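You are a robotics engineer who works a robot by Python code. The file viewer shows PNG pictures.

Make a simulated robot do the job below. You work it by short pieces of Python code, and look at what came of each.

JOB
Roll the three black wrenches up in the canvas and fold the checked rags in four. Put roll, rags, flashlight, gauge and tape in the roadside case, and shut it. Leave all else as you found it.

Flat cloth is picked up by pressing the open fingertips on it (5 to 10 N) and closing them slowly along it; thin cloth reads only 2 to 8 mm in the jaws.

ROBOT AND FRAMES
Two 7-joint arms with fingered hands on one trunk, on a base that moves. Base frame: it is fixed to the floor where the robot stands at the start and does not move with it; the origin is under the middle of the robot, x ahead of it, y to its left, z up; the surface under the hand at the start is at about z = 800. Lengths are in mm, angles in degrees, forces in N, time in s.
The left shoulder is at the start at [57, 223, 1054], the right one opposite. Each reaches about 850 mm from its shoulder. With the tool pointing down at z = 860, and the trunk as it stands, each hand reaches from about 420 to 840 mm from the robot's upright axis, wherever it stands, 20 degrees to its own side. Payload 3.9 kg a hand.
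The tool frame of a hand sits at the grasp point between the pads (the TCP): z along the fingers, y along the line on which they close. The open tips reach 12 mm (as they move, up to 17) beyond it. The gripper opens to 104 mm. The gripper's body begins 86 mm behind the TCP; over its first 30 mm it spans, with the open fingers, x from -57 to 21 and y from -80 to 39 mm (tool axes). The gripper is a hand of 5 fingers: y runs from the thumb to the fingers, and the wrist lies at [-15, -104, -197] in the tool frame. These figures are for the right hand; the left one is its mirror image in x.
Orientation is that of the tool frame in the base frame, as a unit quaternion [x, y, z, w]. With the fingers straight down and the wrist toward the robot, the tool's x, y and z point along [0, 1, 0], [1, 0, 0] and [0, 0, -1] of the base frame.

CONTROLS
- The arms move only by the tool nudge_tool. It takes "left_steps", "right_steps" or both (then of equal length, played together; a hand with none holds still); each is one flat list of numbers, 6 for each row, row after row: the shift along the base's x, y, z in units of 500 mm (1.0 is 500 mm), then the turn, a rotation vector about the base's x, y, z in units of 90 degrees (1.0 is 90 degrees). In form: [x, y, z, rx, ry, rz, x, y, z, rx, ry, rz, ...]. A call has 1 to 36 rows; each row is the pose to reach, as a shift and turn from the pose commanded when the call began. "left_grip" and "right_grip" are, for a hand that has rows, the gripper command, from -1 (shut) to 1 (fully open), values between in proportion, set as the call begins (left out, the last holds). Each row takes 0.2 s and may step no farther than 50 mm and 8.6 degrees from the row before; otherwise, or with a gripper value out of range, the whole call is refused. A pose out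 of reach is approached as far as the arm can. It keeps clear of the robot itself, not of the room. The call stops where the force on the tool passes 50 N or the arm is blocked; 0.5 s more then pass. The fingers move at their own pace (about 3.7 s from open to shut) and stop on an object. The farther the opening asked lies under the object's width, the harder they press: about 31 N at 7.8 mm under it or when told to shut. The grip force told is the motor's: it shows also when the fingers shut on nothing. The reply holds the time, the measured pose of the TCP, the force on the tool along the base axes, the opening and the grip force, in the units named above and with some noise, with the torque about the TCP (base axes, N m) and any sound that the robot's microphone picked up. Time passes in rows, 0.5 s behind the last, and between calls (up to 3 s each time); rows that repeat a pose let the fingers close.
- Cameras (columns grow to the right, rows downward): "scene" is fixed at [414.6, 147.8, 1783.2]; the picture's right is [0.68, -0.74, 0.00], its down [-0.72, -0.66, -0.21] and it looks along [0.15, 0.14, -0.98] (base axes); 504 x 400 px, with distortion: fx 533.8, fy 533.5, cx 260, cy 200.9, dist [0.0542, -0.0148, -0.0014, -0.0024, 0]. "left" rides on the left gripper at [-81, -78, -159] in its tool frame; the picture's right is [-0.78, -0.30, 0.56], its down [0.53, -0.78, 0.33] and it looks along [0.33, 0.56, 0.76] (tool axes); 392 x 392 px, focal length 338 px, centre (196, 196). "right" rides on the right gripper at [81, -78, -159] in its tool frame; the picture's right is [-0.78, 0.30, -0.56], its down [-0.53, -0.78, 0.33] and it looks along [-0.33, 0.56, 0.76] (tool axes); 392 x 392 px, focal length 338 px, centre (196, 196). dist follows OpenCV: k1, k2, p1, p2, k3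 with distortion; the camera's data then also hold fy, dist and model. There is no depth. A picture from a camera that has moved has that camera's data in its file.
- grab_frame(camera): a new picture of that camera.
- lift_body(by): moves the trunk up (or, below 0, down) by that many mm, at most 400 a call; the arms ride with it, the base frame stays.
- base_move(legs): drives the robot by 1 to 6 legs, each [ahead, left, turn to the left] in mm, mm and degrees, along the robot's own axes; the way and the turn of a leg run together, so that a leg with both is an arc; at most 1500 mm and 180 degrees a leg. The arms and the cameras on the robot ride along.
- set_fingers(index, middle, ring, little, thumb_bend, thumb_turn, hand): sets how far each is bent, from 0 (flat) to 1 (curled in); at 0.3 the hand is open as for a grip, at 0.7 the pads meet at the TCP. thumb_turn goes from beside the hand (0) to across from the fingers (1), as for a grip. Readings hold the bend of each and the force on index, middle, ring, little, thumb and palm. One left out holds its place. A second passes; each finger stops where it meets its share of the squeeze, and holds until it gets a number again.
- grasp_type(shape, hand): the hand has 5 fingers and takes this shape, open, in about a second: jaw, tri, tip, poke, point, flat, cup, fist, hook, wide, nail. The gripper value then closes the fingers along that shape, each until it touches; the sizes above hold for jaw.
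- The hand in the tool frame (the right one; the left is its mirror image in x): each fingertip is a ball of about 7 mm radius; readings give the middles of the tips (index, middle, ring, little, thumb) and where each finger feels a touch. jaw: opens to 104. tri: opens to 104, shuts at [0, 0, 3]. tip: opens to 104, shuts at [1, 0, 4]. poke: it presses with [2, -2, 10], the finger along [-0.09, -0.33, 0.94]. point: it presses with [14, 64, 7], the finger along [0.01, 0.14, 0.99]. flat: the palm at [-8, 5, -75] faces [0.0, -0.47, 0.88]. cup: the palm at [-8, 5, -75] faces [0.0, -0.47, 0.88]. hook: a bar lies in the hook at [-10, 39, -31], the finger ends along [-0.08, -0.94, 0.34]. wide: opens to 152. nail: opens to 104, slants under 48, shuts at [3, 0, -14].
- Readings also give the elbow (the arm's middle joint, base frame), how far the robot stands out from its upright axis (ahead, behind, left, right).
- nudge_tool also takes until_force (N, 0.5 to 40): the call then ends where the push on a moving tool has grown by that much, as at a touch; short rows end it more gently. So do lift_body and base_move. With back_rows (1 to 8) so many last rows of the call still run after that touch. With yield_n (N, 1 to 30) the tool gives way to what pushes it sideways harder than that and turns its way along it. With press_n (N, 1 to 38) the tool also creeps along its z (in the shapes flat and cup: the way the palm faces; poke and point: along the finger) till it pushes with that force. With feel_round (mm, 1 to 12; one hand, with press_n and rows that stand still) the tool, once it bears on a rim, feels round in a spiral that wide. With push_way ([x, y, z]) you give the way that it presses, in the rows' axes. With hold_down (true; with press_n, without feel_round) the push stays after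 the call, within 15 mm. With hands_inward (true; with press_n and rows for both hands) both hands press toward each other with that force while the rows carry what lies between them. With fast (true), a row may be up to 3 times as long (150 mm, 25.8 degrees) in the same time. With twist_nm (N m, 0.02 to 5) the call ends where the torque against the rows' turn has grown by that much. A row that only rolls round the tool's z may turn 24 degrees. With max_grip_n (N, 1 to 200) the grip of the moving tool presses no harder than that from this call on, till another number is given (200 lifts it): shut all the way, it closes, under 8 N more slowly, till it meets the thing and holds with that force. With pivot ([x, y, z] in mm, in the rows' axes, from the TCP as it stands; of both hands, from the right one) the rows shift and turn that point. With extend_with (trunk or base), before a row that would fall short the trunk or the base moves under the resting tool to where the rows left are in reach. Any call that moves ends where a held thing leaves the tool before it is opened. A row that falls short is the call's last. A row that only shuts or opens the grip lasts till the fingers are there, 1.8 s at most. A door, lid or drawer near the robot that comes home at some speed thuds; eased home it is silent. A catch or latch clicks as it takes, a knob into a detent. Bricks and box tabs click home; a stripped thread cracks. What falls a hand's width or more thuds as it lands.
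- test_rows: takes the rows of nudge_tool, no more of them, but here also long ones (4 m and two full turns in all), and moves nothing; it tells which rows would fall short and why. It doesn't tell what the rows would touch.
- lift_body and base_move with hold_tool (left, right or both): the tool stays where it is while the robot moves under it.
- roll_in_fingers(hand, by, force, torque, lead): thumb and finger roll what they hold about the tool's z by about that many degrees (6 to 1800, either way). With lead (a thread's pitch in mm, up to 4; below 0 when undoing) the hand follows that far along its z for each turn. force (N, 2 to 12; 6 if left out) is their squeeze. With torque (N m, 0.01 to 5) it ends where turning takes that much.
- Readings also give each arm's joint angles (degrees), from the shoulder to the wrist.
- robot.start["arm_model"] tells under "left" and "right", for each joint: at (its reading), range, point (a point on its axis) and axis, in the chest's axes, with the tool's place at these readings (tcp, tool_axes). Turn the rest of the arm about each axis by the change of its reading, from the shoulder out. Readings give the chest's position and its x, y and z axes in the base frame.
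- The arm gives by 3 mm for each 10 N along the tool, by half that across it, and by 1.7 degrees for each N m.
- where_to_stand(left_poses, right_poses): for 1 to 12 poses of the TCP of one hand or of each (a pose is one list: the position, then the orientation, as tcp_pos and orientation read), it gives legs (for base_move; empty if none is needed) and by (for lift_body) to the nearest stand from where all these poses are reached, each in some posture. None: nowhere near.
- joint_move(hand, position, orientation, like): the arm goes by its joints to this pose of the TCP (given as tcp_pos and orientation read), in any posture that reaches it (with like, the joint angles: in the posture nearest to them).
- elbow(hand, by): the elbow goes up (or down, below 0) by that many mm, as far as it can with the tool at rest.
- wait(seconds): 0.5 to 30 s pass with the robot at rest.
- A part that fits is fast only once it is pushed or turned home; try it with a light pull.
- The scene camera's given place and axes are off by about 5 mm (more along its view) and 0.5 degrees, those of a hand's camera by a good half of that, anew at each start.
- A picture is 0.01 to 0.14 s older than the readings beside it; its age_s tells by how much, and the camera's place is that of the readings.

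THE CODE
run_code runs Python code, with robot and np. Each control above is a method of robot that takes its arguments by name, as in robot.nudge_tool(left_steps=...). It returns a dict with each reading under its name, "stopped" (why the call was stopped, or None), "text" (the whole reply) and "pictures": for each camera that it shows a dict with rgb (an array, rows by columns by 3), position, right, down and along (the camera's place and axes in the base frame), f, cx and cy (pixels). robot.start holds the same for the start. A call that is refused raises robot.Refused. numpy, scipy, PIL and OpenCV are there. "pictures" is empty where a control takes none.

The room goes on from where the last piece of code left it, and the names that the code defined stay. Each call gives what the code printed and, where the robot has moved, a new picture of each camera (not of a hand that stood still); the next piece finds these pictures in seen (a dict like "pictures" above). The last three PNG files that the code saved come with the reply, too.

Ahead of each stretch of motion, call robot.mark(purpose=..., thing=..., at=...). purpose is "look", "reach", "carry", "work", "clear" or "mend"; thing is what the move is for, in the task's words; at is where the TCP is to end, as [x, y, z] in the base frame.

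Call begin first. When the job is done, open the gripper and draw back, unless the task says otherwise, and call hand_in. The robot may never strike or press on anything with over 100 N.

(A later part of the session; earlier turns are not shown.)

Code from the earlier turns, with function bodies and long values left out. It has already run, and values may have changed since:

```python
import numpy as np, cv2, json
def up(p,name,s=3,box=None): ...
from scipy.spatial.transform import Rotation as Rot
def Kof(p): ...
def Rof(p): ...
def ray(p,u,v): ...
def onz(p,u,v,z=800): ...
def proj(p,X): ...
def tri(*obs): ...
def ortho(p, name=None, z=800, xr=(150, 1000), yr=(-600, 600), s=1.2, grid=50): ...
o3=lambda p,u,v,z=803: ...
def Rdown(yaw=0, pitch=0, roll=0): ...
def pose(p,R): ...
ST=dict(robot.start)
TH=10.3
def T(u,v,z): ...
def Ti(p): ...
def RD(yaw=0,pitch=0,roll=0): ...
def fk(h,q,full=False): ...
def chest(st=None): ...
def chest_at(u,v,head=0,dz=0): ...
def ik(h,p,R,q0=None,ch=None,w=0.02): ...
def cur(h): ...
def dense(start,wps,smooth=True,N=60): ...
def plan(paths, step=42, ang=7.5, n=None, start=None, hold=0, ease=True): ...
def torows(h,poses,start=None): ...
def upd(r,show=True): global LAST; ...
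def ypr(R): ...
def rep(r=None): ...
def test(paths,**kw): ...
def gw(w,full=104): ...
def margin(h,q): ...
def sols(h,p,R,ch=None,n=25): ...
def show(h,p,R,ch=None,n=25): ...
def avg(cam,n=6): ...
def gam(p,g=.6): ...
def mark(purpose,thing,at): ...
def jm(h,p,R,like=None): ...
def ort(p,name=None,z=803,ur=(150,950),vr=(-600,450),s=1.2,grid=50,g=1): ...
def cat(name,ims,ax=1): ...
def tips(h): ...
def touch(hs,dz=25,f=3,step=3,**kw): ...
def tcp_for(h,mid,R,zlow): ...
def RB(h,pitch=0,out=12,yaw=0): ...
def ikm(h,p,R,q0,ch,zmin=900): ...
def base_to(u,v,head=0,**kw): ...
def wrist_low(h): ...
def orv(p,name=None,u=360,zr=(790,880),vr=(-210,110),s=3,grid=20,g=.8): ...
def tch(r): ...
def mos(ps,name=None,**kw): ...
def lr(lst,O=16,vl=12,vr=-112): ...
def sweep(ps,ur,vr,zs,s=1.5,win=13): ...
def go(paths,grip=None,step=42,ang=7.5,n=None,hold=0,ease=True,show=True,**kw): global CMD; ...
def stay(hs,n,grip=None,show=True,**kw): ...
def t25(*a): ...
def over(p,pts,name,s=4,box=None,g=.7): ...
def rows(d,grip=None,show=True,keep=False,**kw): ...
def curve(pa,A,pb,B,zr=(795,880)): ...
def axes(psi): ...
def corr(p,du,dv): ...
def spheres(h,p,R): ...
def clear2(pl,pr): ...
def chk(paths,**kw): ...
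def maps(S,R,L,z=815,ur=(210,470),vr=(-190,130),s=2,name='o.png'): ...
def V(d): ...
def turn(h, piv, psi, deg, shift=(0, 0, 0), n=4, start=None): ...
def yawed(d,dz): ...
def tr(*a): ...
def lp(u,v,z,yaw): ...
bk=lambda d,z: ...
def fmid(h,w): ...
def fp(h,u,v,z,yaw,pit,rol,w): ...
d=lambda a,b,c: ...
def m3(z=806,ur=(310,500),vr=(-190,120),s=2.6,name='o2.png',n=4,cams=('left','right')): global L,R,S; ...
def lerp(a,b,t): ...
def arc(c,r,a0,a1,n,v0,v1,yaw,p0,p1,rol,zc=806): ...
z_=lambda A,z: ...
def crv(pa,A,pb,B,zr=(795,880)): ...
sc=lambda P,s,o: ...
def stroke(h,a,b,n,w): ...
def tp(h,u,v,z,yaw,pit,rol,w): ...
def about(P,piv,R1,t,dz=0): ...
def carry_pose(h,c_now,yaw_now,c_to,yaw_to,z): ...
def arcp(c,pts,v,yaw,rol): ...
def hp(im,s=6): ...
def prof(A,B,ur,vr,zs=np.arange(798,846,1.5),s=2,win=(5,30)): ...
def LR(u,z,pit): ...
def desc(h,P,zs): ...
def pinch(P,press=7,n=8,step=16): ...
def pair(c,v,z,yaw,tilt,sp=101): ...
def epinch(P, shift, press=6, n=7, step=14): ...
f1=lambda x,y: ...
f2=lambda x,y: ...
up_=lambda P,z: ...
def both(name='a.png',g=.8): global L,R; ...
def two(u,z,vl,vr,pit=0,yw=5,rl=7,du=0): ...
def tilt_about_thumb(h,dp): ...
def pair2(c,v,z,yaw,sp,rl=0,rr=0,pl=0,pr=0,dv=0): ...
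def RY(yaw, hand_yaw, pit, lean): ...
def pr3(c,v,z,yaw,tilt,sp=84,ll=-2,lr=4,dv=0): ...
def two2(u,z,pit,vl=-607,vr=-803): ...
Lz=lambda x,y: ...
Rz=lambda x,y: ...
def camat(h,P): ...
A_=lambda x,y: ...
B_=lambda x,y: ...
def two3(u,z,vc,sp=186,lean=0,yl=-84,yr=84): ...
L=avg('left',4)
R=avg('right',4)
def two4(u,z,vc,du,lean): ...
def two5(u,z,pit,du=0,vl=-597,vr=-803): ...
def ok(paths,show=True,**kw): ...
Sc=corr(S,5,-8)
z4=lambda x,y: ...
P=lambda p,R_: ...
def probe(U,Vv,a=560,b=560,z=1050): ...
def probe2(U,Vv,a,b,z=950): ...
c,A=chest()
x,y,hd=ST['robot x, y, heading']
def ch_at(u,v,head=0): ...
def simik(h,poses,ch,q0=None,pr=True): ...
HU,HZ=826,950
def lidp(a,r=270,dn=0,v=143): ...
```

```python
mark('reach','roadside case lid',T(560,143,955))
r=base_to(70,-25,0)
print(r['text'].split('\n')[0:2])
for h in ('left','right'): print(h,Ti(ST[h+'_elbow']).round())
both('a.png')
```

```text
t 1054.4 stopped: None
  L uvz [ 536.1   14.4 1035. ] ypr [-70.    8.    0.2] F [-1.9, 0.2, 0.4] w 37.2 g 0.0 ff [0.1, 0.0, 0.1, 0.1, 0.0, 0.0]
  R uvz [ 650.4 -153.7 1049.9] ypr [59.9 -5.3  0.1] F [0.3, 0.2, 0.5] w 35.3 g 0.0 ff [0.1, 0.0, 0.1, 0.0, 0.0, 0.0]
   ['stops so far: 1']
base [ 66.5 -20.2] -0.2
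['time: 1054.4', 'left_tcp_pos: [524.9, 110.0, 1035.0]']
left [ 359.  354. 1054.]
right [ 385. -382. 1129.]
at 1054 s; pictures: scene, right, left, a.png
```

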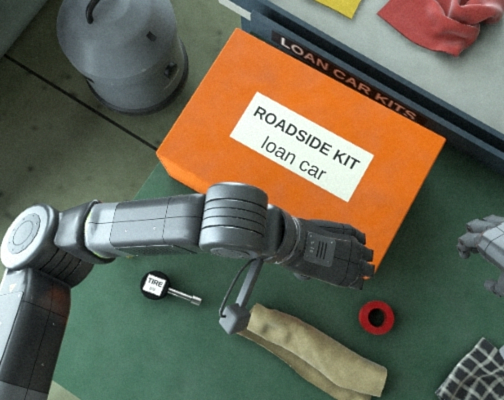

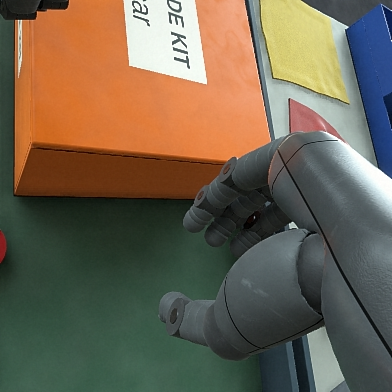

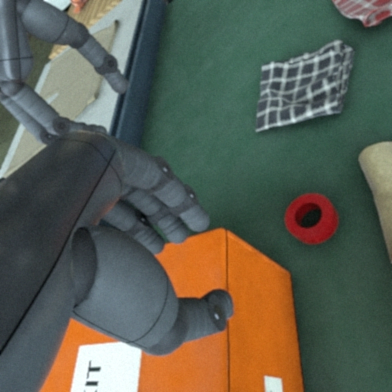

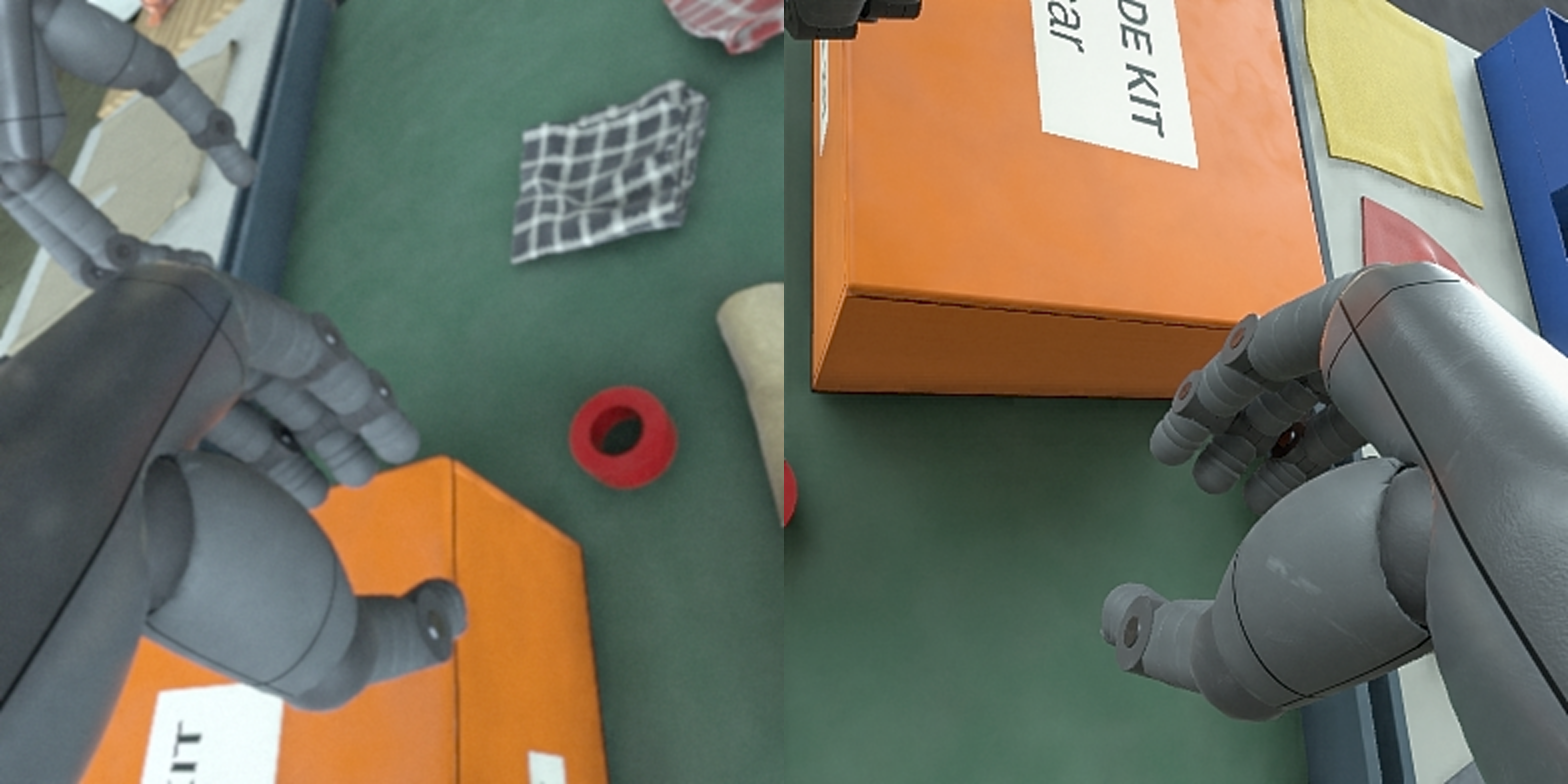

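```python
h2=lambda x,y:((x+.5)/2-.5,(y+.5)/2-.5)
print('top corner',tr((L,*h2(445,456)),(R,*h2(64,284))))
print('with scene',tr((L,*h2(445,456)),(R,*h2(64,284)),(Sc,*z4(928,1070))))
print('bottom',tr((L,*h2(582,545)),(R,*h2(28,390))), Ti(onz(L,*h2(582,545),800)),Ti(onz(R,*h2(28,390),800)))
print('tape',Ti(onz(L,*h2(622,432),821)))
def thp(u,v,z,yaw,pit,w,rol=0): return tp('left',u,v,z,yaw,pit,rol,w)
A1=thp(512,140,955,-12,42,40)
paths={'left':[(T(520,80,1020),RD(-40,25,0)),A1],'right':[(T(560,-165,1020),RD(32,-2,4)),(T(452,-160,950),RD(3,0,8))]}
print(Ti(A1[0]))
ok(paths)
pl=plan(paths)
_=simik('left',pl['left'],chest());_=simik('right',pl['right'],chest())
```

```text
top corner (array([578.6, -50.5, 947.2]), [0.2, 0.2])
with scene (array([578.4, -51.7, 947.9]), [1.5, 0.8, 2.1])
bottom (array([577.8, -52.3, 796.8]), [0.4, 0.4]) [576.2 -51.4 800. ] [577.9 -53.  800. ]
tape [ 537.9 -108.3  821. ]
[530.7 136.  975.7]
min clear [149 126] 10 rows: every row is in reach
[ 532.   23. 1035.] q [ 64.  33. -44. 109.  77. -77.  -5.] err 0.0 0.0 elbow [ 348.  367. 1047.] wrist [ 488.  154. 1210.] d 399
[ 526.   38. 1033.] q [ 59.  38. -41. 116.  72. -73.   2.] err 0.0 0.0 elbow [ 327.  389. 1035.] wrist [ 461.  172. 1199.] d 369
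[ 522.   53. 1029.] q [ 54.  41. -38. 122.  66. -69.   9.] err 0.0 0.0 elbow [ 304.  407. 1024.] wrist [ 435.  187. 1186.] d 342
[ 519.   67. 1025.] q [ 49.  44. -36. 127.  59. -66.  15.] err 0.0 0.0 elbow [ 280.  420. 1012.] wrist [ 412.  198. 1171.] d 319
[ 520.   80. 1020.] q [ 42.  46. -33. 131.  51. -64.  22.] err 0.0 0.0 elbow [ 258.  429. 1000.] wrist [ 393.  206. 1155.] d 300
[ 522.   93. 1014.] q [ 36.  47. -30. 134.  40. -62.  27.] err 0.0 0.0 elbow [237. 431. 984.] wrist [ 374.  207. 1136.] d 283
[ 525.  106. 1005.] q [ 29.  46. -28. 137.  28. -61.  32.] err 0.0 0.0 elbow [214. 427. 964.] wrist [ 358.  206. 1114.] d 270
[527. 118. 994.] q [ 21.  43. -26. 138.  15. -60.  36.] err 0.0 0.0 elbow [189. 417. 941.] wrist [ 344.  203. 1090.] d 262
[530. 131. 981.] q [ 13.  39. -24. 139.   2. -57.  39.] err 0.0 0.0 elbow [161. 400. 917.] wrist [ 332.  197. 1063.] d 261
[531. 136. 976.] q [ 10.  37. -23. 138.  -3. -56.  40.] err 0.0 0.0 elbow [150. 391. 908.] wrist [ 329.  194. 1052.] d 262
[ 640. -156. 1048.] q [ 81.  29. -53.  76.  81. -86. -15.] err 0.0 0.0 elbow [ 381. -394. 1122.] wrist [ 605. -238. 1253.] d 521
[ 621. -160. 1044.] q [ 79.  33. -53.  85.  79. -85.  -5.] err 0.0 0.0 elbow [ 368. -413. 1112.] wrist [ 578. -242. 1247.] d 493
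[ 602. -162. 1037.] q [ 76.  37. -52.  93.  76. -84.   4.] err 0.0 0.0 elbow [ 355. -431. 1103.] wrist [ 550. -243. 1239.] d 464
[ 581. -164. 1029.] q [ 74.  40. -52. 100.  73. -83.  14.] err 0.0 0.0 elbow [ 341. -446. 1095.] wrist [ 522. -243. 1230.] d 435
[ 560. -165. 1020.] q [ 71.  43. -52. 108.  70. -83.  24.] err 0.0 0.0 elbow [ 328. -459. 1087.] wrist [ 493. -241. 1219.] d 405
[ 538. -165. 1009.] q [ 68.  45. -51. 115.  65. -84.  35.] err 0.0 0.0 elbow [ 315. -469. 1079.] wrist [ 461. -236. 1207.] d 372
[ 514. -164.  994.] q [ 65.  47. -52. 123.  60. -85.  46.] err 0.0 0.0 elbow [ 302. -478. 1070.] wrist [ 429. -230. 1191.] d 339
[ 489. -163.  977.] q [ 61.  49. -52. 129.  54. -87.  57.] err 0.0 0.0 elbow [ 291. -483. 1059.] wrist [ 396. -222. 1172.] d 306
[ 462. -161.  958.] q [ 57.  49. -54. 136.  47. -91.  68.] err 0.0 0.0 elbow [ 281. -484. 1046.] wrist [ 363. -212. 1152.] d 274
[ 452. -160.  950.] q [ 55.  49. -55. 138.  44. -93.  72.] err 0.0 0.0 elbow [ 278. -483. 1040.] wrist [ 350. -208. 1143.] d 263
at 1054 s; pictures: scene
```

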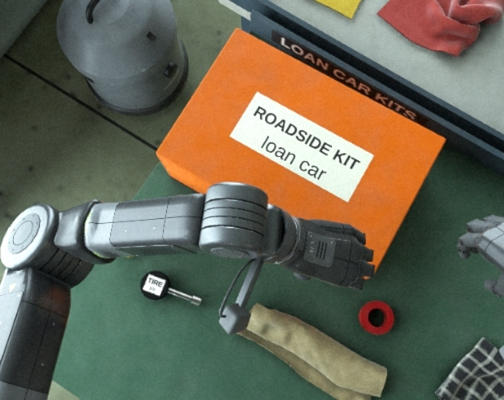

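```python
mark('reach','roadside case lid',A1[0])
r=go(paths,grip={'left':gw(40),'right':gw(50)})
for h in ('left','right'): print(h,Ti(ST[h+'_elbow']).round(),ST[h+'_joint angles'])
print(tips('left').round(1))
both('a.png')
S=avg('scene',6);Sc=corr(S,5,-8)
```

```text
t 1057.6 stopped: None
  L uvz [530.3 135.9 975.4] ypr [-12.2  41.9  -0.1] F [-2.3, 1.2, 0.0] w 40.1 g 0.1 ff [0.0, 0.0, 0.0, 0.0, 0.0, 0.0]
  R uvz [ 452.3 -159.9  949.6] ypr [3.  0.1 7.8] F [-0.1, 0.2, 0.4] w 47.2 g 0.1 ff [0.0, 0.0, 0.0, 0.0, 0.0, 0.0]
   ["left joints allow a turn about the tool's z of: [300.0, -70.0]", "right joints allow a turn about the tool's z of: [90.0, -240.0]", 'stops so far: 1']
left [159. 408. 922.] [13.2, 40.9, -26.8, 138.2, -4.0, -56.8, 45.4]
right [ 278. -485. 1046.] [56.9, 49.7, -56.4, 138.0, 44.2, -91.7, 72.4]
[[ 551.5  125.7  990. ]
 [ 554.9  141.4  990.6]
 [ 555.9  157.9  993.4]
 [ 553.5  173.5 1003.7]
 [ 511.7  140.   954.3]]
at 1058 s; pictures: scene, right, left, a.png
```

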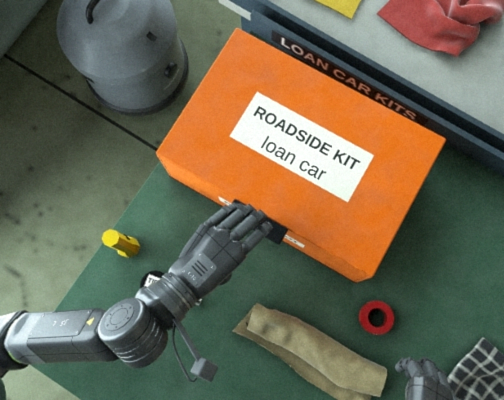

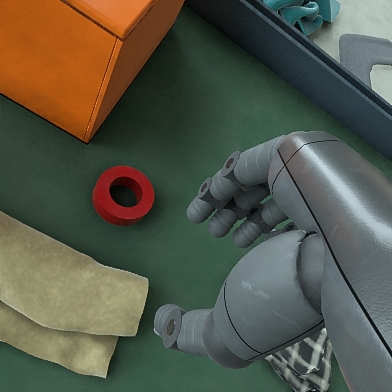

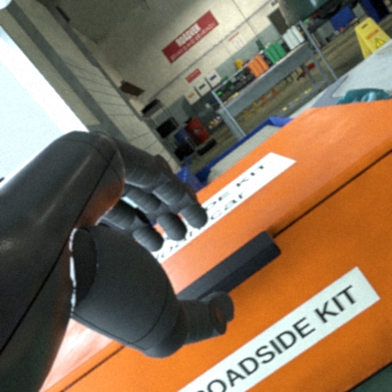

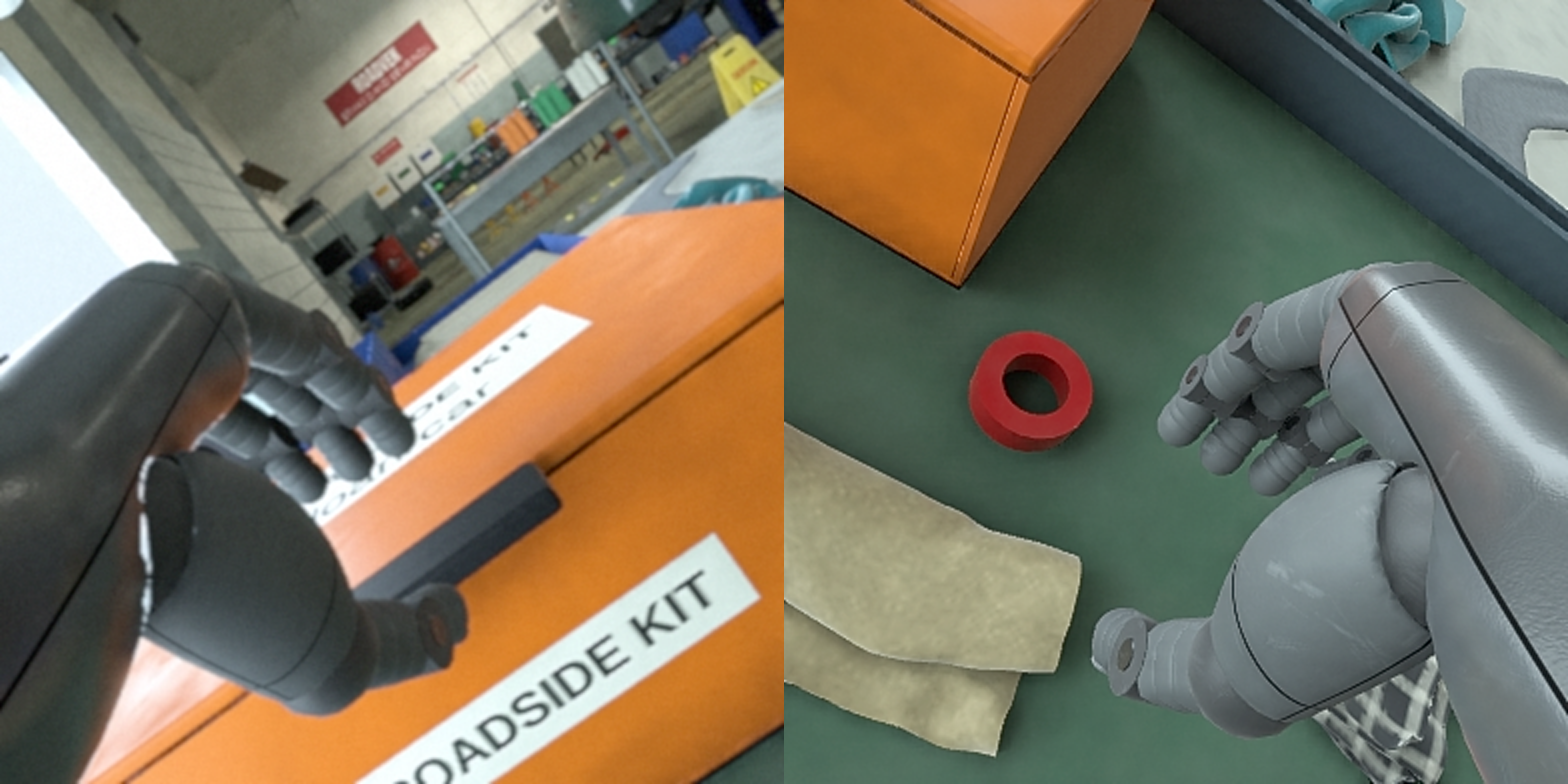

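```python
L=avg('left',8)
up(gam(L,.55),'z.png',9,(170,215,300,320))
def onu(p,x,y,u):
    o,r=ray(p,x,y);o_,r_=Ti(o),Ti(o+r)-Ti(o);return (o_+r_*(u-o_[0])/r_[0]).round(1)
def onv(p,x,y,v):
    o,r=ray(p,x,y);o_,r_=Ti(o),Ti(o+r)-Ti(o);return (o_+r_*(v-o_[1])/r_[1]).round(1)
print(Ti(L['position']))
for n_,xy in [('top back right',(528,463)),('top front right',(540,478)),('bot front right',(560,506)),('seam at tab',(548,474))]:
    print(n_,onv(L,*h2(*xy),96),onv(L,*h2(*xy),99))
print('seam',onu(L,*h2(548,474),573),onu(L,*h2(780,303),577),onu(L,*h2(130,780),569))
```

```text
[ 351.5   91.1 1041.9]
top back right [473.2  96.  990.4] [548.2  99.  958.7]
top front right [475.3  96.  985.5] [551.5  99.  950.8]
bot front right [469.9  96.  981. ] [542.9  99.  943.5]
seam at tab [541.8  96.  954.8] [659.   99.  901.2]
seam [573.   96.8 940.5] [577.    0.9 940.9] [569.  293.6 938.5]
at 1058 s; pictures: z.png
```

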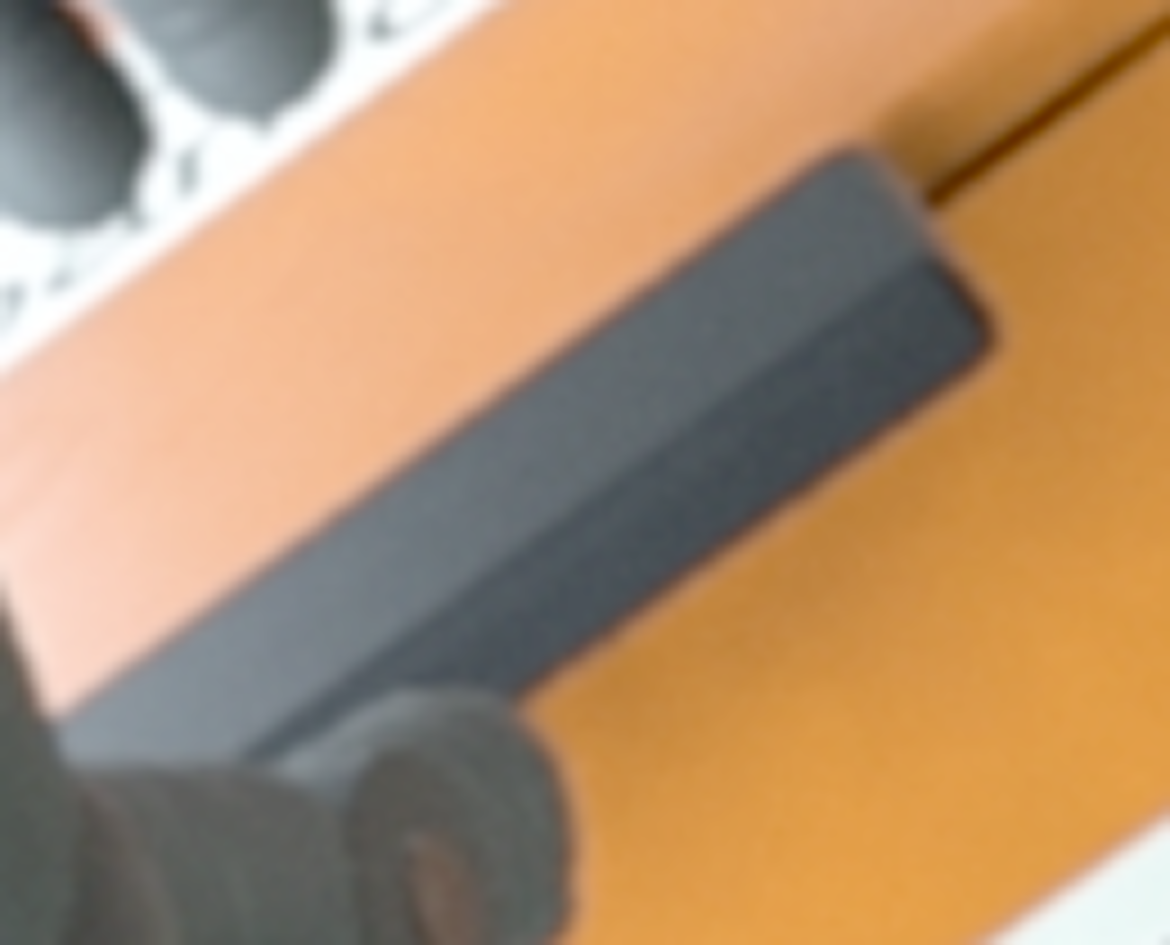

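```python
def thp(u,v,z,yaw,pit,rol=0):
    R_=RD(yaw,pit,rol);return (T(u,v,z)-R_.apply(np.array(ST['left_fingertips'][4])),R_)
R0pic=R
paths={'left':[thp(528,141,930,-10,43),thp(559,142,925,-8,44)]}
if ok(paths,step=16):
    mark('reach','roadside case lid',paths['left'][-1][0])
    r=go(paths,step=16,until_force=5)
    print(tips('left').round(1)[[0,1,4]])
    if not r['stopped']:
        paths={'left':[thp(559,142,940,-8,44),thp(560,142,958,-8,44)]}
        mark('work','roadside case lid',paths['left'][-1][0])
        r=go(paths,step=6,until_force=22,ease=False)
        print(r['text']);print(tips('left').round(1)[[0,1,4]])
both('a.png',g=.65)
```

```text
min clear [162 273] 5 rows: every row is in reach
t 1060.5 stopped: None
  L uvz [576.9 139.3 946.4] ypr [-7.8 44.   0.3] F [-3.2, 1.3, -1.3] w 40.9 g 0.1 ff [0.0, 0.1, 0.0, 0.0, 1.3, 0.0]
  R uvz [ 452.1 -160.2  949.6] ypr [3.  0.1 7.8] F [-0.1, 0.1, 0.3] w 47.2 g 0.1 ff [0.0, 0.0, 0.0, 0.1, 0.0, 0.1]
   ["left joints allow a turn about the tool's z of: [300.0, -60.0]", 'stops so far: 1']
[[598.2 130.7 961.7]
 [600.4 146.7 962.5]
 [558.1 141.9 923.5]]
t 1062.3 stopped: None
  L uvz [581.  139.4 978.9] ypr [-7.9 44.3 -0. ] F [-0.8, 2.0, -8.1] w 39.9 g 0.1 ff [0.0, 0.0, 0.1, 0.0, 6.6, 0.1]
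  R uvz [ 453.5 -160.   949.1] ypr [3.  0.  7.9] F [0.1, 0.2, 0.4] w 47.2 g 0.0 ff [0.0, 0.0, 0.0, 0.1, 0.0, 0.0]
   ["left joints allow a turn about the tool's z of: [300.0, -70.0]", 'stops so far: 1']
time: 1062.3
left_tcp_pos: [546.7, 241.0, 978.9]
left_orientation: [0.641, 0.669, 0.272, 0.261]
left_ft_force: [-0.8, 2.0, -8.1]
left_wrist_torque: [-0.07, -0.37, -0.27]
left_width: 39.9
left_gripper_force: 0.1
left_shape: jaw
left_bend: [0.55, 0.55, 0.55, 0.55, 0.55, 1.0]
left_finger forces: [0.0, 0.0, 0.1, 0.0, 6.6, 0.1]
left_fingertips: [[-5.5, 26.7, 4.4], [10.6, 27.2, 3.9], [26.9, 27.2, 0.1], [41.6, 29.9, -11.3], [0.1, -28.4, 3.0]]
left_touch: [-, -, -, -, [0.4, -28.4, -9.0]]
left_joint angles: [18.6, 34.9, -27.9, 129.7, -8.0, -55.7, 44.7]
left_elbow: [116.0, 407.0, 910.0]
right_tcp_pos: [474.8, -76.3, 949.1]
right_orientation: [0.619, 0.782, 0.043, -0.054]
right_ft_force: [0.1, 0.2, 0.4]
right_wrist_torque: [-0.03, 0.07, -0.05]
right_width: 47.2
right_gripper_force: 0.0
right_shape: jaw
right_bend: [0.51, 0.51, 0.51, 0.5, 0.52, 1.0]
right_finger forces: [0.0, 0.0, 0.0, 0.1, 0.0, 0.0]
right_fingertips: [[5.7, 32.3, 3.8], [-11.1, 32.2, 4.0], [-27.7, 31.5, 0.0], [-42.9, 35.8, -12.1], [-0.2, -31.8, 3.3]]
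right_joint angles: [56.8, 49.7, -56.5, 138.0, 44.1, -91.5, 72.4]
right_elbow: [359.0, -428.0, 1047.0]
left joints allow a turn about the tool's z of: [300.0, -70.0]
trunk travel left (down, up): [-284.0, 107.0]
robot x, y, heading: [69.0, -8.0, 10.1]
stands out: [550.0, 380.0, 480.0, 540.0]
chest position: [55.4, -12.0, 1169.9]
chest axes: [[0.9839, 0.1731, -0.044], [-0.1733, 0.9849, -0.0001], [0.0433, 0.0078, 0.999]]
stops so far: 1
[[602.2 130.9 994.4]
 [604.4 146.8 995.1]
 [562.9 141.9 956.9]]
at 1062 s; pictures: scene, left, a.png
```

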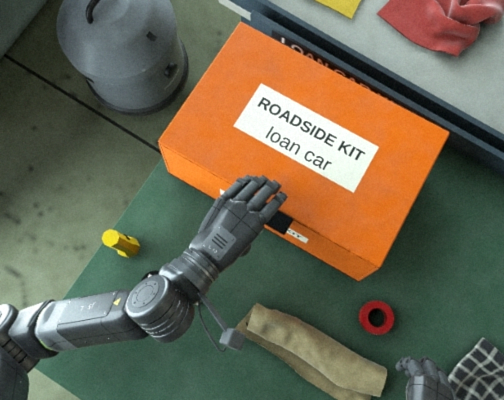

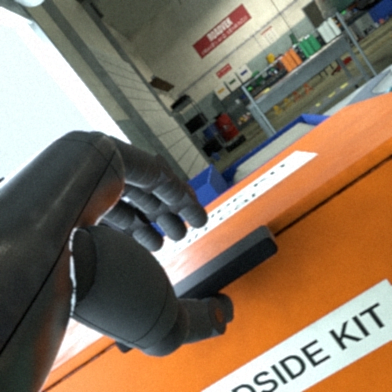

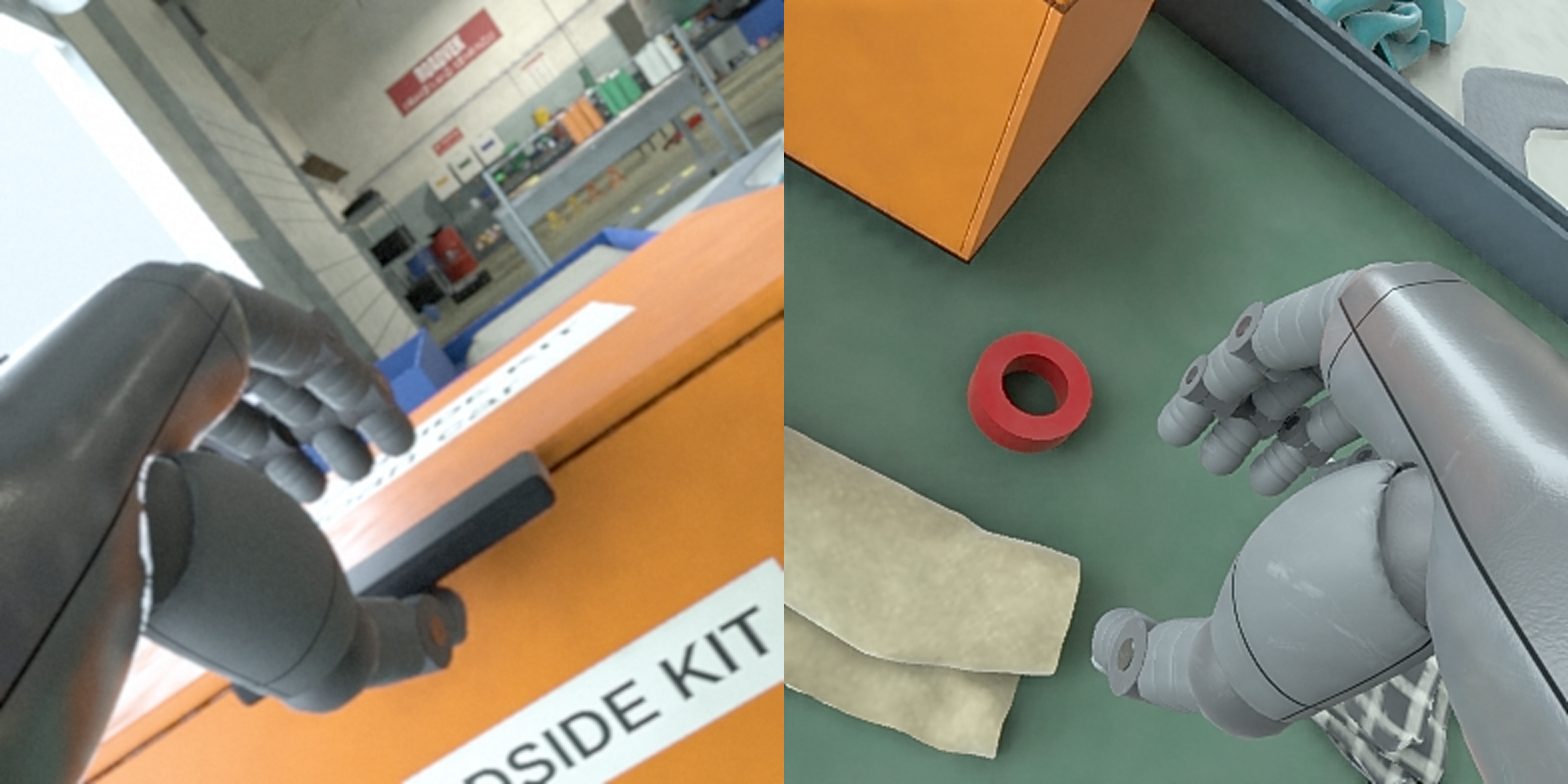

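```python
def rf(u,v,z,yaw,pit,w=80): return fp('right',u,v,z,yaw,pit,0,w)
paths={'left':[thp(560,142,938,-8,44),thp(557,142,922,-8,44)]}
mark('mend','roadside case',paths['left'][-1][0])
r=go(paths,step=7,ease=False,max_grip_n=200)
print(tips('left').round(1)[[0,1,4]])
PR1=rf(604,-80,922,88,55)
paths={'left':[thp(556,134,922,-9,48),thp(557,122,923,-9,52)],'right':[(T(530,-170,940),RD(50,25,3)),PR1]}
ok(paths);pl=plan(paths)
_=simik('left',pl['left'][::4]+pl['left'][-1:],chest());_=simik('right',pl['right'],chest())
both('a.png',g=.65)
```

```text
t 1064.0 stopped: None
  L uvz [574.1 138.7 946.3] ypr [-7.9 44.3 -0.2] F [-5.8, 0.4, -1.5] w 39.1 g 0.0 ff [0.1, 0.1, 0.1, 0.0, 3.6, 0.0]
  R uvz [ 451.9 -160.2  949.6] ypr [3.  0.1 7.8] F [0.1, 0.0, 0.3] w 47.2 g 0.0 ff [0.0, 0.0, 0.0, 0.0, 0.0, 0.0]
   ["left joints allow a turn about the tool's z of: [300.0, -60.0]", 'stops so far: 1']
[[595.4 130.2 961.8]
 [597.6 146.2 962.5]
 [558.1 139.  928.3]]
min clear [175 206] 15 rows: every row is in reach
[574. 139. 946.] q [ 13.  34. -27. 127. -13. -49.  47.] err 0.0 0.0 elbow [159. 374. 900.] wrist [ 365.  183. 1013.] d 316
[572. 136. 942.] q [ 10.  33. -27. 127. -17. -46.  48.] err 0.0 0.0 elbow [148. 371. 895.] wrist [ 361.  183. 1001.] d 319
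[571. 132. 941.] q [  9.  32. -26. 126. -20. -42.  49.] err 0.0 0.0 elbow [141. 365. 890.] wrist [358. 181. 992.] d 321
[570. 125. 942.] q [  7.  29. -26. 126. -25. -40.  50.] err 0.0 0.0 elbow [134. 353. 882.] wrist [356. 174. 984.] d 324
[570. 122. 943.] q [  7.  29. -26. 125. -26. -39.  50.] err 0.0 0.0 elbow [133. 348. 880.] wrist [356. 171. 982.] d 326
[ 459. -162.  950.] q [ 56.  51. -56. 137.  43. -86.  68.] err 0.0 0.0 elbow [ 268. -494. 1048.] wrist [ 353. -217. 1138.] d 268
[ 471. -163.  949.] q [ 54.  55. -56. 136.  44. -77.  61.] err 0.0 0.0 elbow [ 253. -506. 1052.] wrist [ 361. -234. 1130.] d 276
[ 483. -165.  948.] q [ 53.  58. -55. 134.  45. -67.  54.] err 0.0 0.0 elbow [ 239. -516. 1056.] wrist [ 370. -250. 1121.] d 286
[ 494. -167.  947.] q [ 52.  60. -55. 131.  47. -57.  46.] err 0.0 0.0 elbow [ 228. -524. 1061.] wrist [ 381. -267. 1112.] d 299
[ 505. -168.  945.] q [ 51.  62. -56. 128.  51. -48.  36.] err 0.0 0.0 elbow [ 220. -529. 1065.] wrist [ 393. -282. 1102.] d 314
[ 515. -169.  943.] q [ 51.  63. -57. 124.  58. -40.  24.] err 0.0 0.0 elbow [ 216. -532. 1069.] wrist [ 407. -298. 1091.] d 332
[ 524. -170.  941.] q [ 52.  64. -59. 120.  69. -33.   9.] err 0.0 0.0 elbow [ 215. -533. 1071.] wrist [ 422. -312. 1080.] d 351
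[ 533. -170.  939.] q [ 50.  63. -57. 115.  86. -29. -13.] err 0.0 0.0 elbow [ 215. -531. 1065.] wrist [ 439. -327. 1067.] d 374
[ 542. -167.  935.] q [ 43.  59. -50. 108. 103. -31. -35.] err 0.0 0.0 elbow [ 216. -520. 1040.] wrist [ 460. -341. 1048.] d 401
[ 552. -161.  929.] q [ 39.  53. -43. 101. 115. -38. -52.] err 0.0 0.0 elbow [ 221. -502. 1010.] wrist [ 482. -350. 1027.] d 431
[ 561. -152.  921.] q [ 37.  47. -39.  93. 122. -46. -65.] err 0.0 0.0 elbow [ 232. -478.  985.] wrist [ 507. -353. 1003.] d 463
[ 571. -141.  911.] q [ 37.  41. -37.  84. 127. -55. -75.] err 0.0 0.0 elbow [ 247. -451.  967.] wrist [ 533. -352.  977.] d 496
[ 580. -129.  901.] q [ 39.  34. -36.  73. 130. -64. -84.] err 0.0 0.0 elbow [ 267. -422.  956.] wrist [ 561. -346.  951.] d 530
[ 589. -116.  891.] q [ 43.  28. -36.  61. 133. -73. -92.] err 0.0 0.0 elbow [ 291. -390.  954.] wrist [ 588. -337.  924.] d 564
[ 592. -110.  886.] q [ 45.  25. -36.  55. 133. -78. -96.] err 0.0 0.0 elbow [ 302. -375.  956.] wrist [ 599. -332.  914.] d 578
at 1064 s; pictures: scene, left, a.png
```

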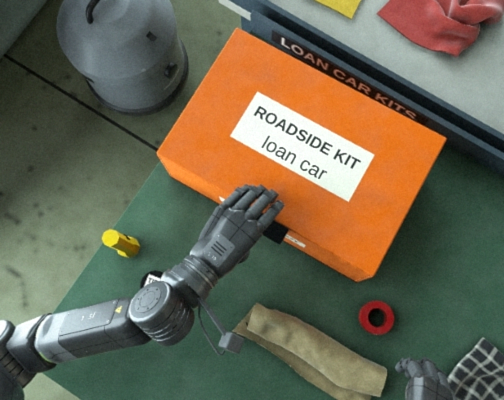

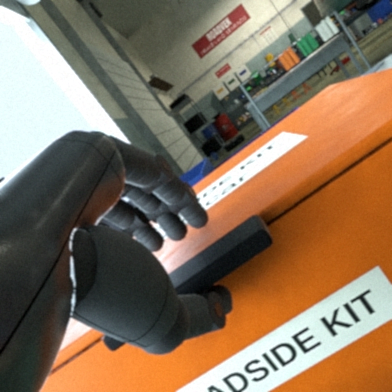

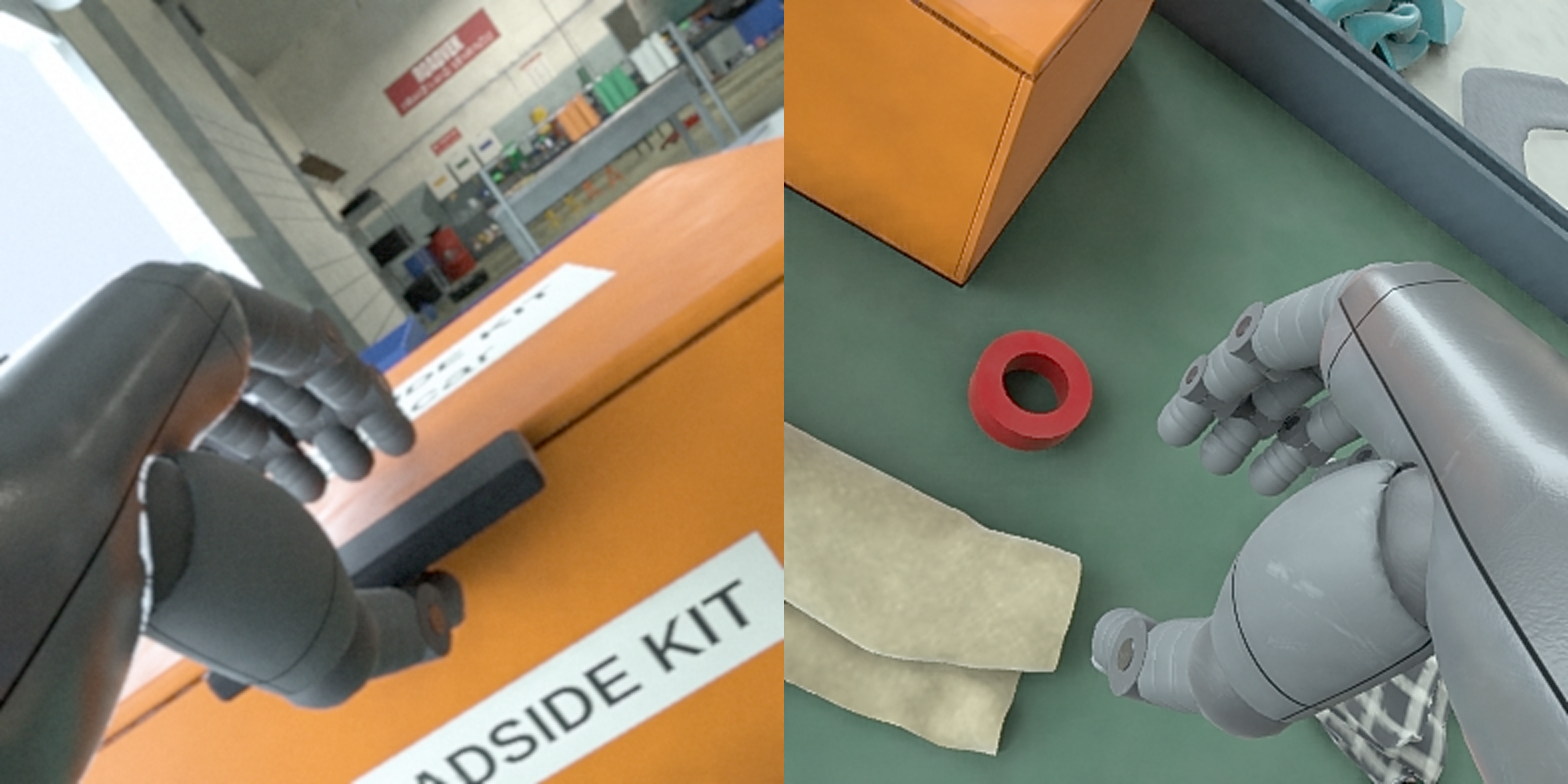

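```python
tch(LAST);print(ST['left_fingertips'],ST['left_bend'],ST['left_wrist_torque'])
p,R_=cur('left')
print(ST['left_touch'])
L=avg('left',8)
up(gam(L,.5),'z.png',6,(90,200,290,370))
import re
m=re.findall(r'\[([-\d.]+), ([-\d.]+), ([-\d.]+)\]',[l for l in LAST['text'].split('\n') if 'left_touch' in l][0])
for t in m: print(Ti(p+R_.apply(np.array(t,float))))
```

```text
['left_touch: [-, -, -, -, [-0.8, -26.0, -17.4]]']
[[-5.5, 26.7, 4.4], [10.6, 27.2, 3.9], [26.9, 27.2, 0.1], [41.6, 29.9, -11.3], [-1.8, -24.0, 1.8]] [0.55, 0.55, 0.55, 0.55, 0.56, 1.0] [-0.08, -0.15, -0.23]
[None, None, None, None, [-0.8, -26.0, -17.4]]
[543.6 142.1 940.6]
at 1064 s; pictures: z.png
```

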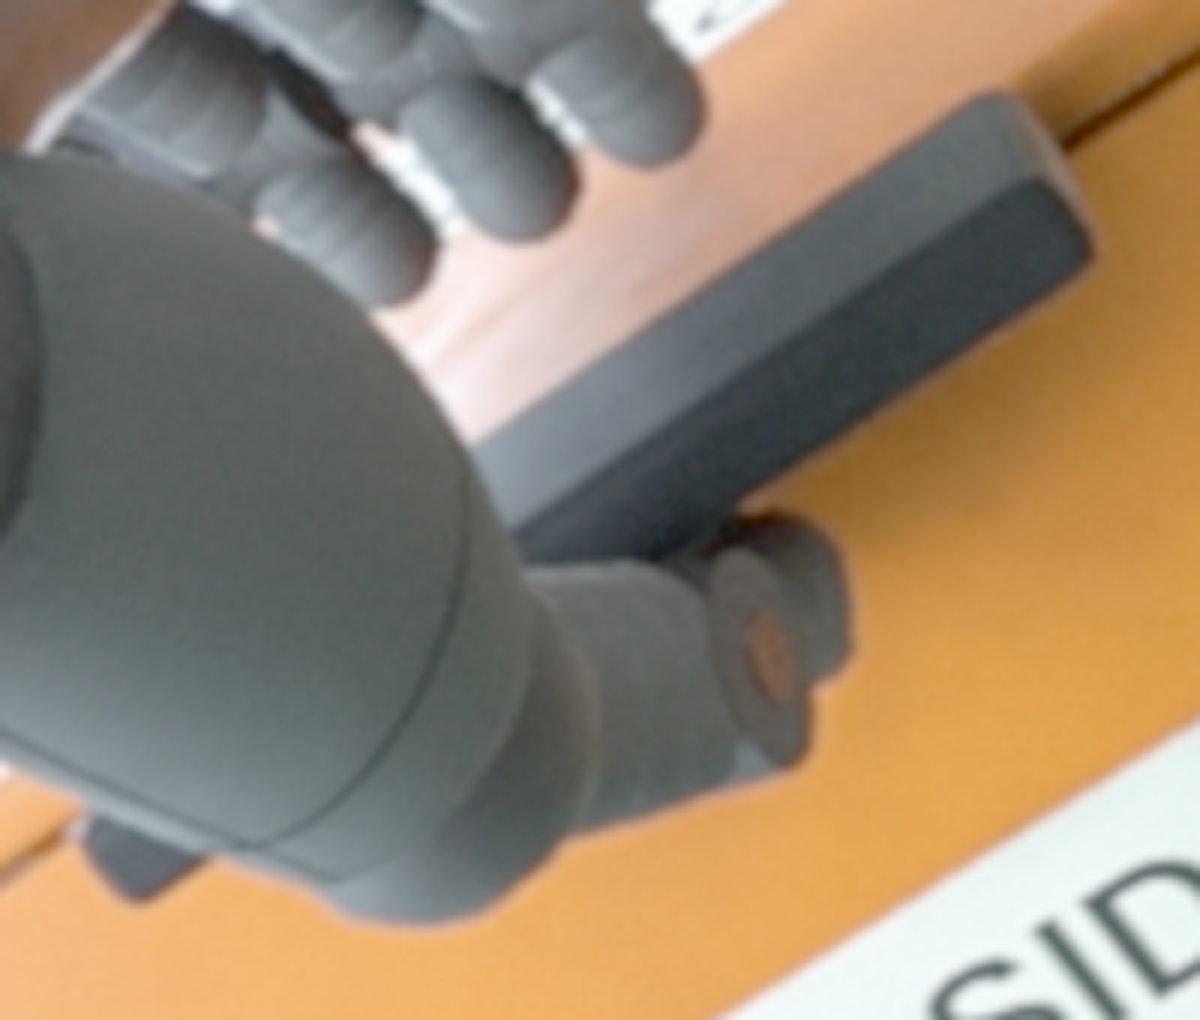

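```python
PLt=(T(566,122,944.5),RD(-9,55,0))
paths={'left':[(T(566,134,942),RD(-9,50,0)),PLt],'right':[(T(530,-170,940),RD(50,25,3)),PR1]}
if ok(paths):
    mark('reach','roadside case',PR1[0])
    r=go(paths,grip={'right':gw(80)})
    for h in ('left','right'): print(h,Ti(ST[h+'_elbow']).round(),tips(h).round(1).tolist())
    tch(r)
both('a.png',g=.65)
```

```text
min clear [175 207] 15 rows: every row is in reach
t 1067.5 stopped: None
  L uvz [567.5 122.8 942.1] ypr [-9.2 54.5  0.2] F [-2.5, 2.4, -0.4] w 38.9 g 0.1 ff [0.1, 0.0, 0.0, 0.0, 0.1, 0.1]
  R uvz [ 592.7 -110.4  885.7] ypr [88.1 55.2 -0.3] F [0.1, 0.1, 0.3] w 80.6 g 0.0 ff [0.1, 0.1, 0.0, 0.1, 0.0, 0.1]
   ["left joints allow a turn about the tool's z of: [110.0, -40.0]", "right joints allow a turn about the tool's z of: [70.0, -80.0]", 'stops so far: 1']
left [122. 345. 875.] [[585.4, 114.3, 961.3], [587.9, 130.2, 962.0], [587.5, 146.8, 964.3], [582.2, 162.5, 973.1], [555.0, 126.4, 918.1]]
right [ 305. -384.  964.] [[587.4, -80.3, 922.1], [604.0, -80.2, 922.5], [621.6, -84.2, 924.6], [635.2, -97.4, 929.8], [592.3, -135.6, 844.5]]
[]
at 1067 s; pictures: scene, right, left, a.png
```

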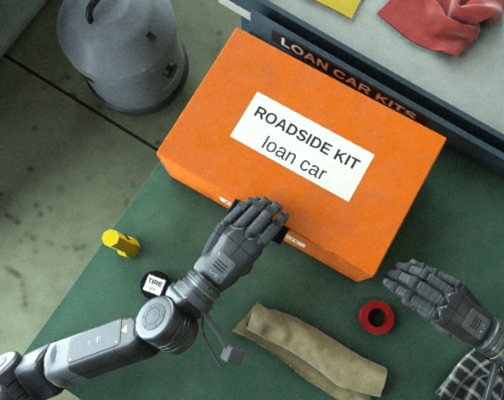

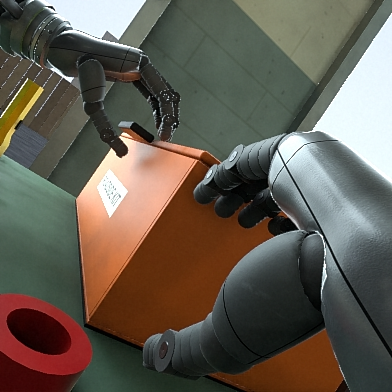

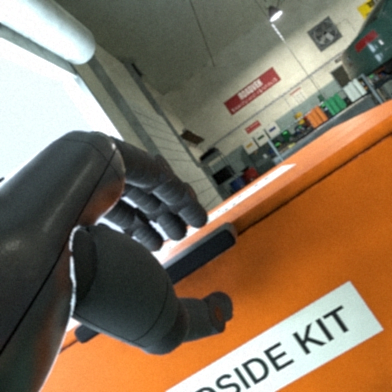

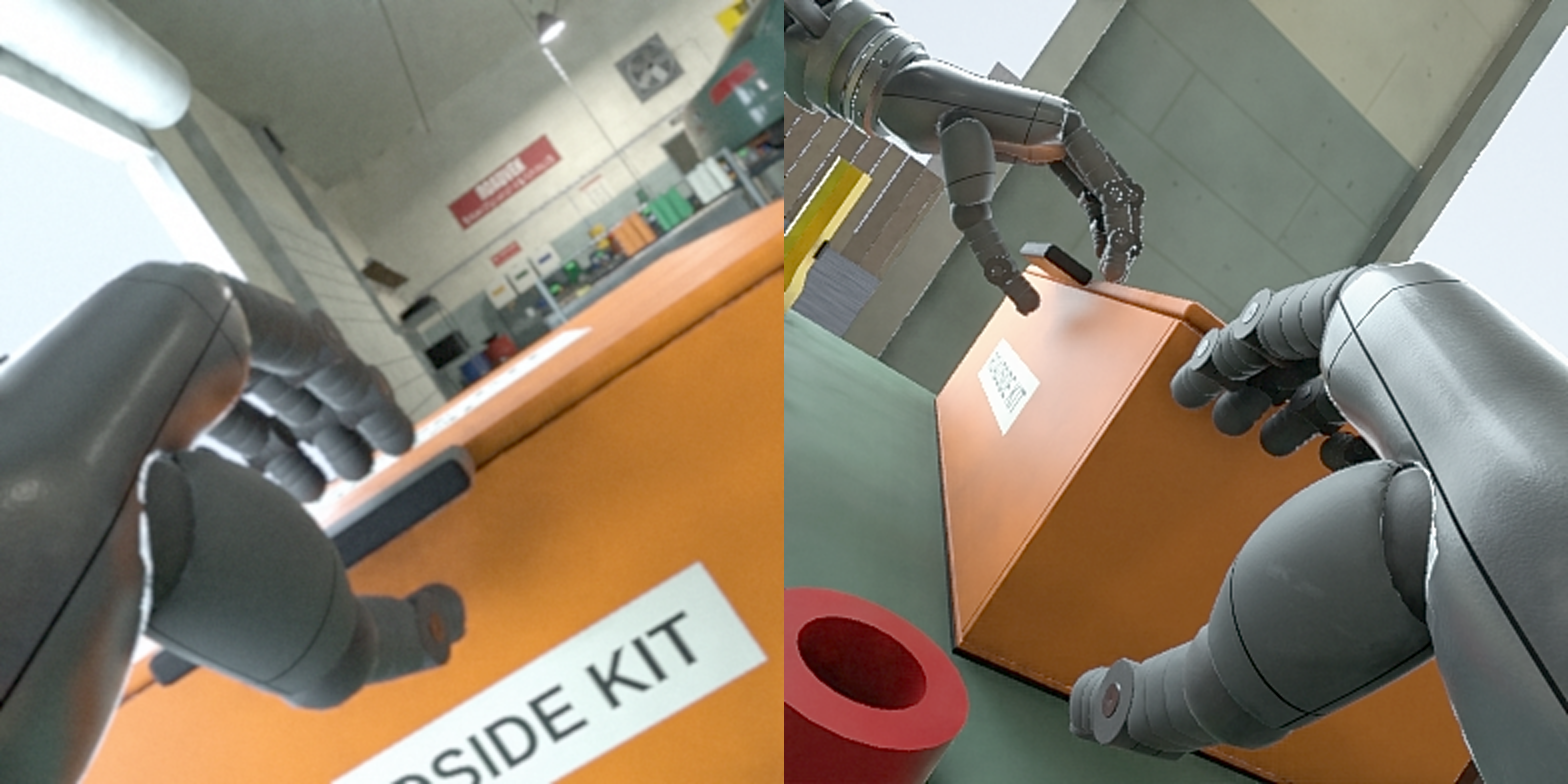

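```python
a=cur('left');b=cur('right')
mark('work','roadside case lid',a[0])
n=7
r=rows({'left':[(a[0]+V([-1,0,1.5])*min(1,(i+1)/3),a[1]) for i in range(n)],'right':[(b[0]+V([0,16,0])*min(1,(i+1)/5),b[1]) for i in range(n)]},grip={'left':-1},max_grip_n=200)
print(tips('left').round(1).tolist());tch(r)
b=cur('right')
r=go({'right':[(b[0]+V([0,10,0]),b[1])]},step=3,ease=False,until_force=3)
print(tips('right').round(1).tolist());tch(r)
both('a.png',g=.65)
```

```text
t 1070.0 stopped: None
  L uvz [569.  122.8 941.4] ypr [-9.4 56.2  0.6] F [-0.8, 2.2, -0.3] w 20.4 g 31.2 ff [15.2, 7.7, 5.9, 0.0, 35.0, 0.1]
  R uvz [592.6 -93.9 886.2] ypr [88.1 55.1 -0.1] F [0.3, -0.1, 0.3] w 80.6 g 0.2 ff [0.1, 0.0, 0.0, 0.1, 0.0, 0.0]
   ["left joints allow a turn about the tool's z of: [100.0, -40.0]", "right joints allow a turn about the tool's z of: [70.0, -80.0]", 'stops so far: 1']
[[581.6, 115.4, 954.0], [584.0, 130.9, 955.4], [582.1, 149.1, 955.1], [575.9, 164.9, 963.0], [565.3, 122.9, 936.0]]
['left_touch: [[-4.6, 13.6, 6.2], [12.0, 16.5, 9.6], [30.5, 14.2, 5.4], -, [-0.9, -13.6, -21.8]]']
t 1071.4 stopped: stopped in row 4 (right hand): the force on the tool changed by as much as was asked; the commanded pose now lies on the row's line, as far along as the tool got
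  L uvz [566.7 123.  942.9] ypr [-9.4 57.3  0.8] F [-6.9, 2.4, -0.5] w 19.3 g 31.0 ff [11.9, 5.9, 4.1, 0.0, 35.3, 0.0]
  R uvz [591.  -90.3 887.2] ypr [88.  55.2 -0.2] F [0.4, -2.4, 0.1] w 81.3 g 0.1 ff [2.2, 0.0, 0.1, 0.0, 0.0, 0.0]
   ["right joints allow a turn about the tool's z of: [70.0, -80.0]", 'stops so far: 1', "stopped in row 4 (right hand): the force on the tool changed by as much as was asked; the commanded pose now lies on the row's line, as far along as the tool got"]
[[585.8, -60.2, 923.6], [602.3, -60.1, 924.0], [620.0, -64.2, 926.1], [633.5, -77.4, 931.3], [590.4, -115.6, 846.0]]
['left_touch: [[-4.9, 11.9, 6.2], [11.0, 15.4, 8.6], [29.6, 11.9, 5.3], -, [0.0, -13.2, -22.5]]', 'right_touch: [[9.8, 51.2, 10.5], -, -, -, -]']
at 1071 s; pictures: scene, right, left, a.png
```

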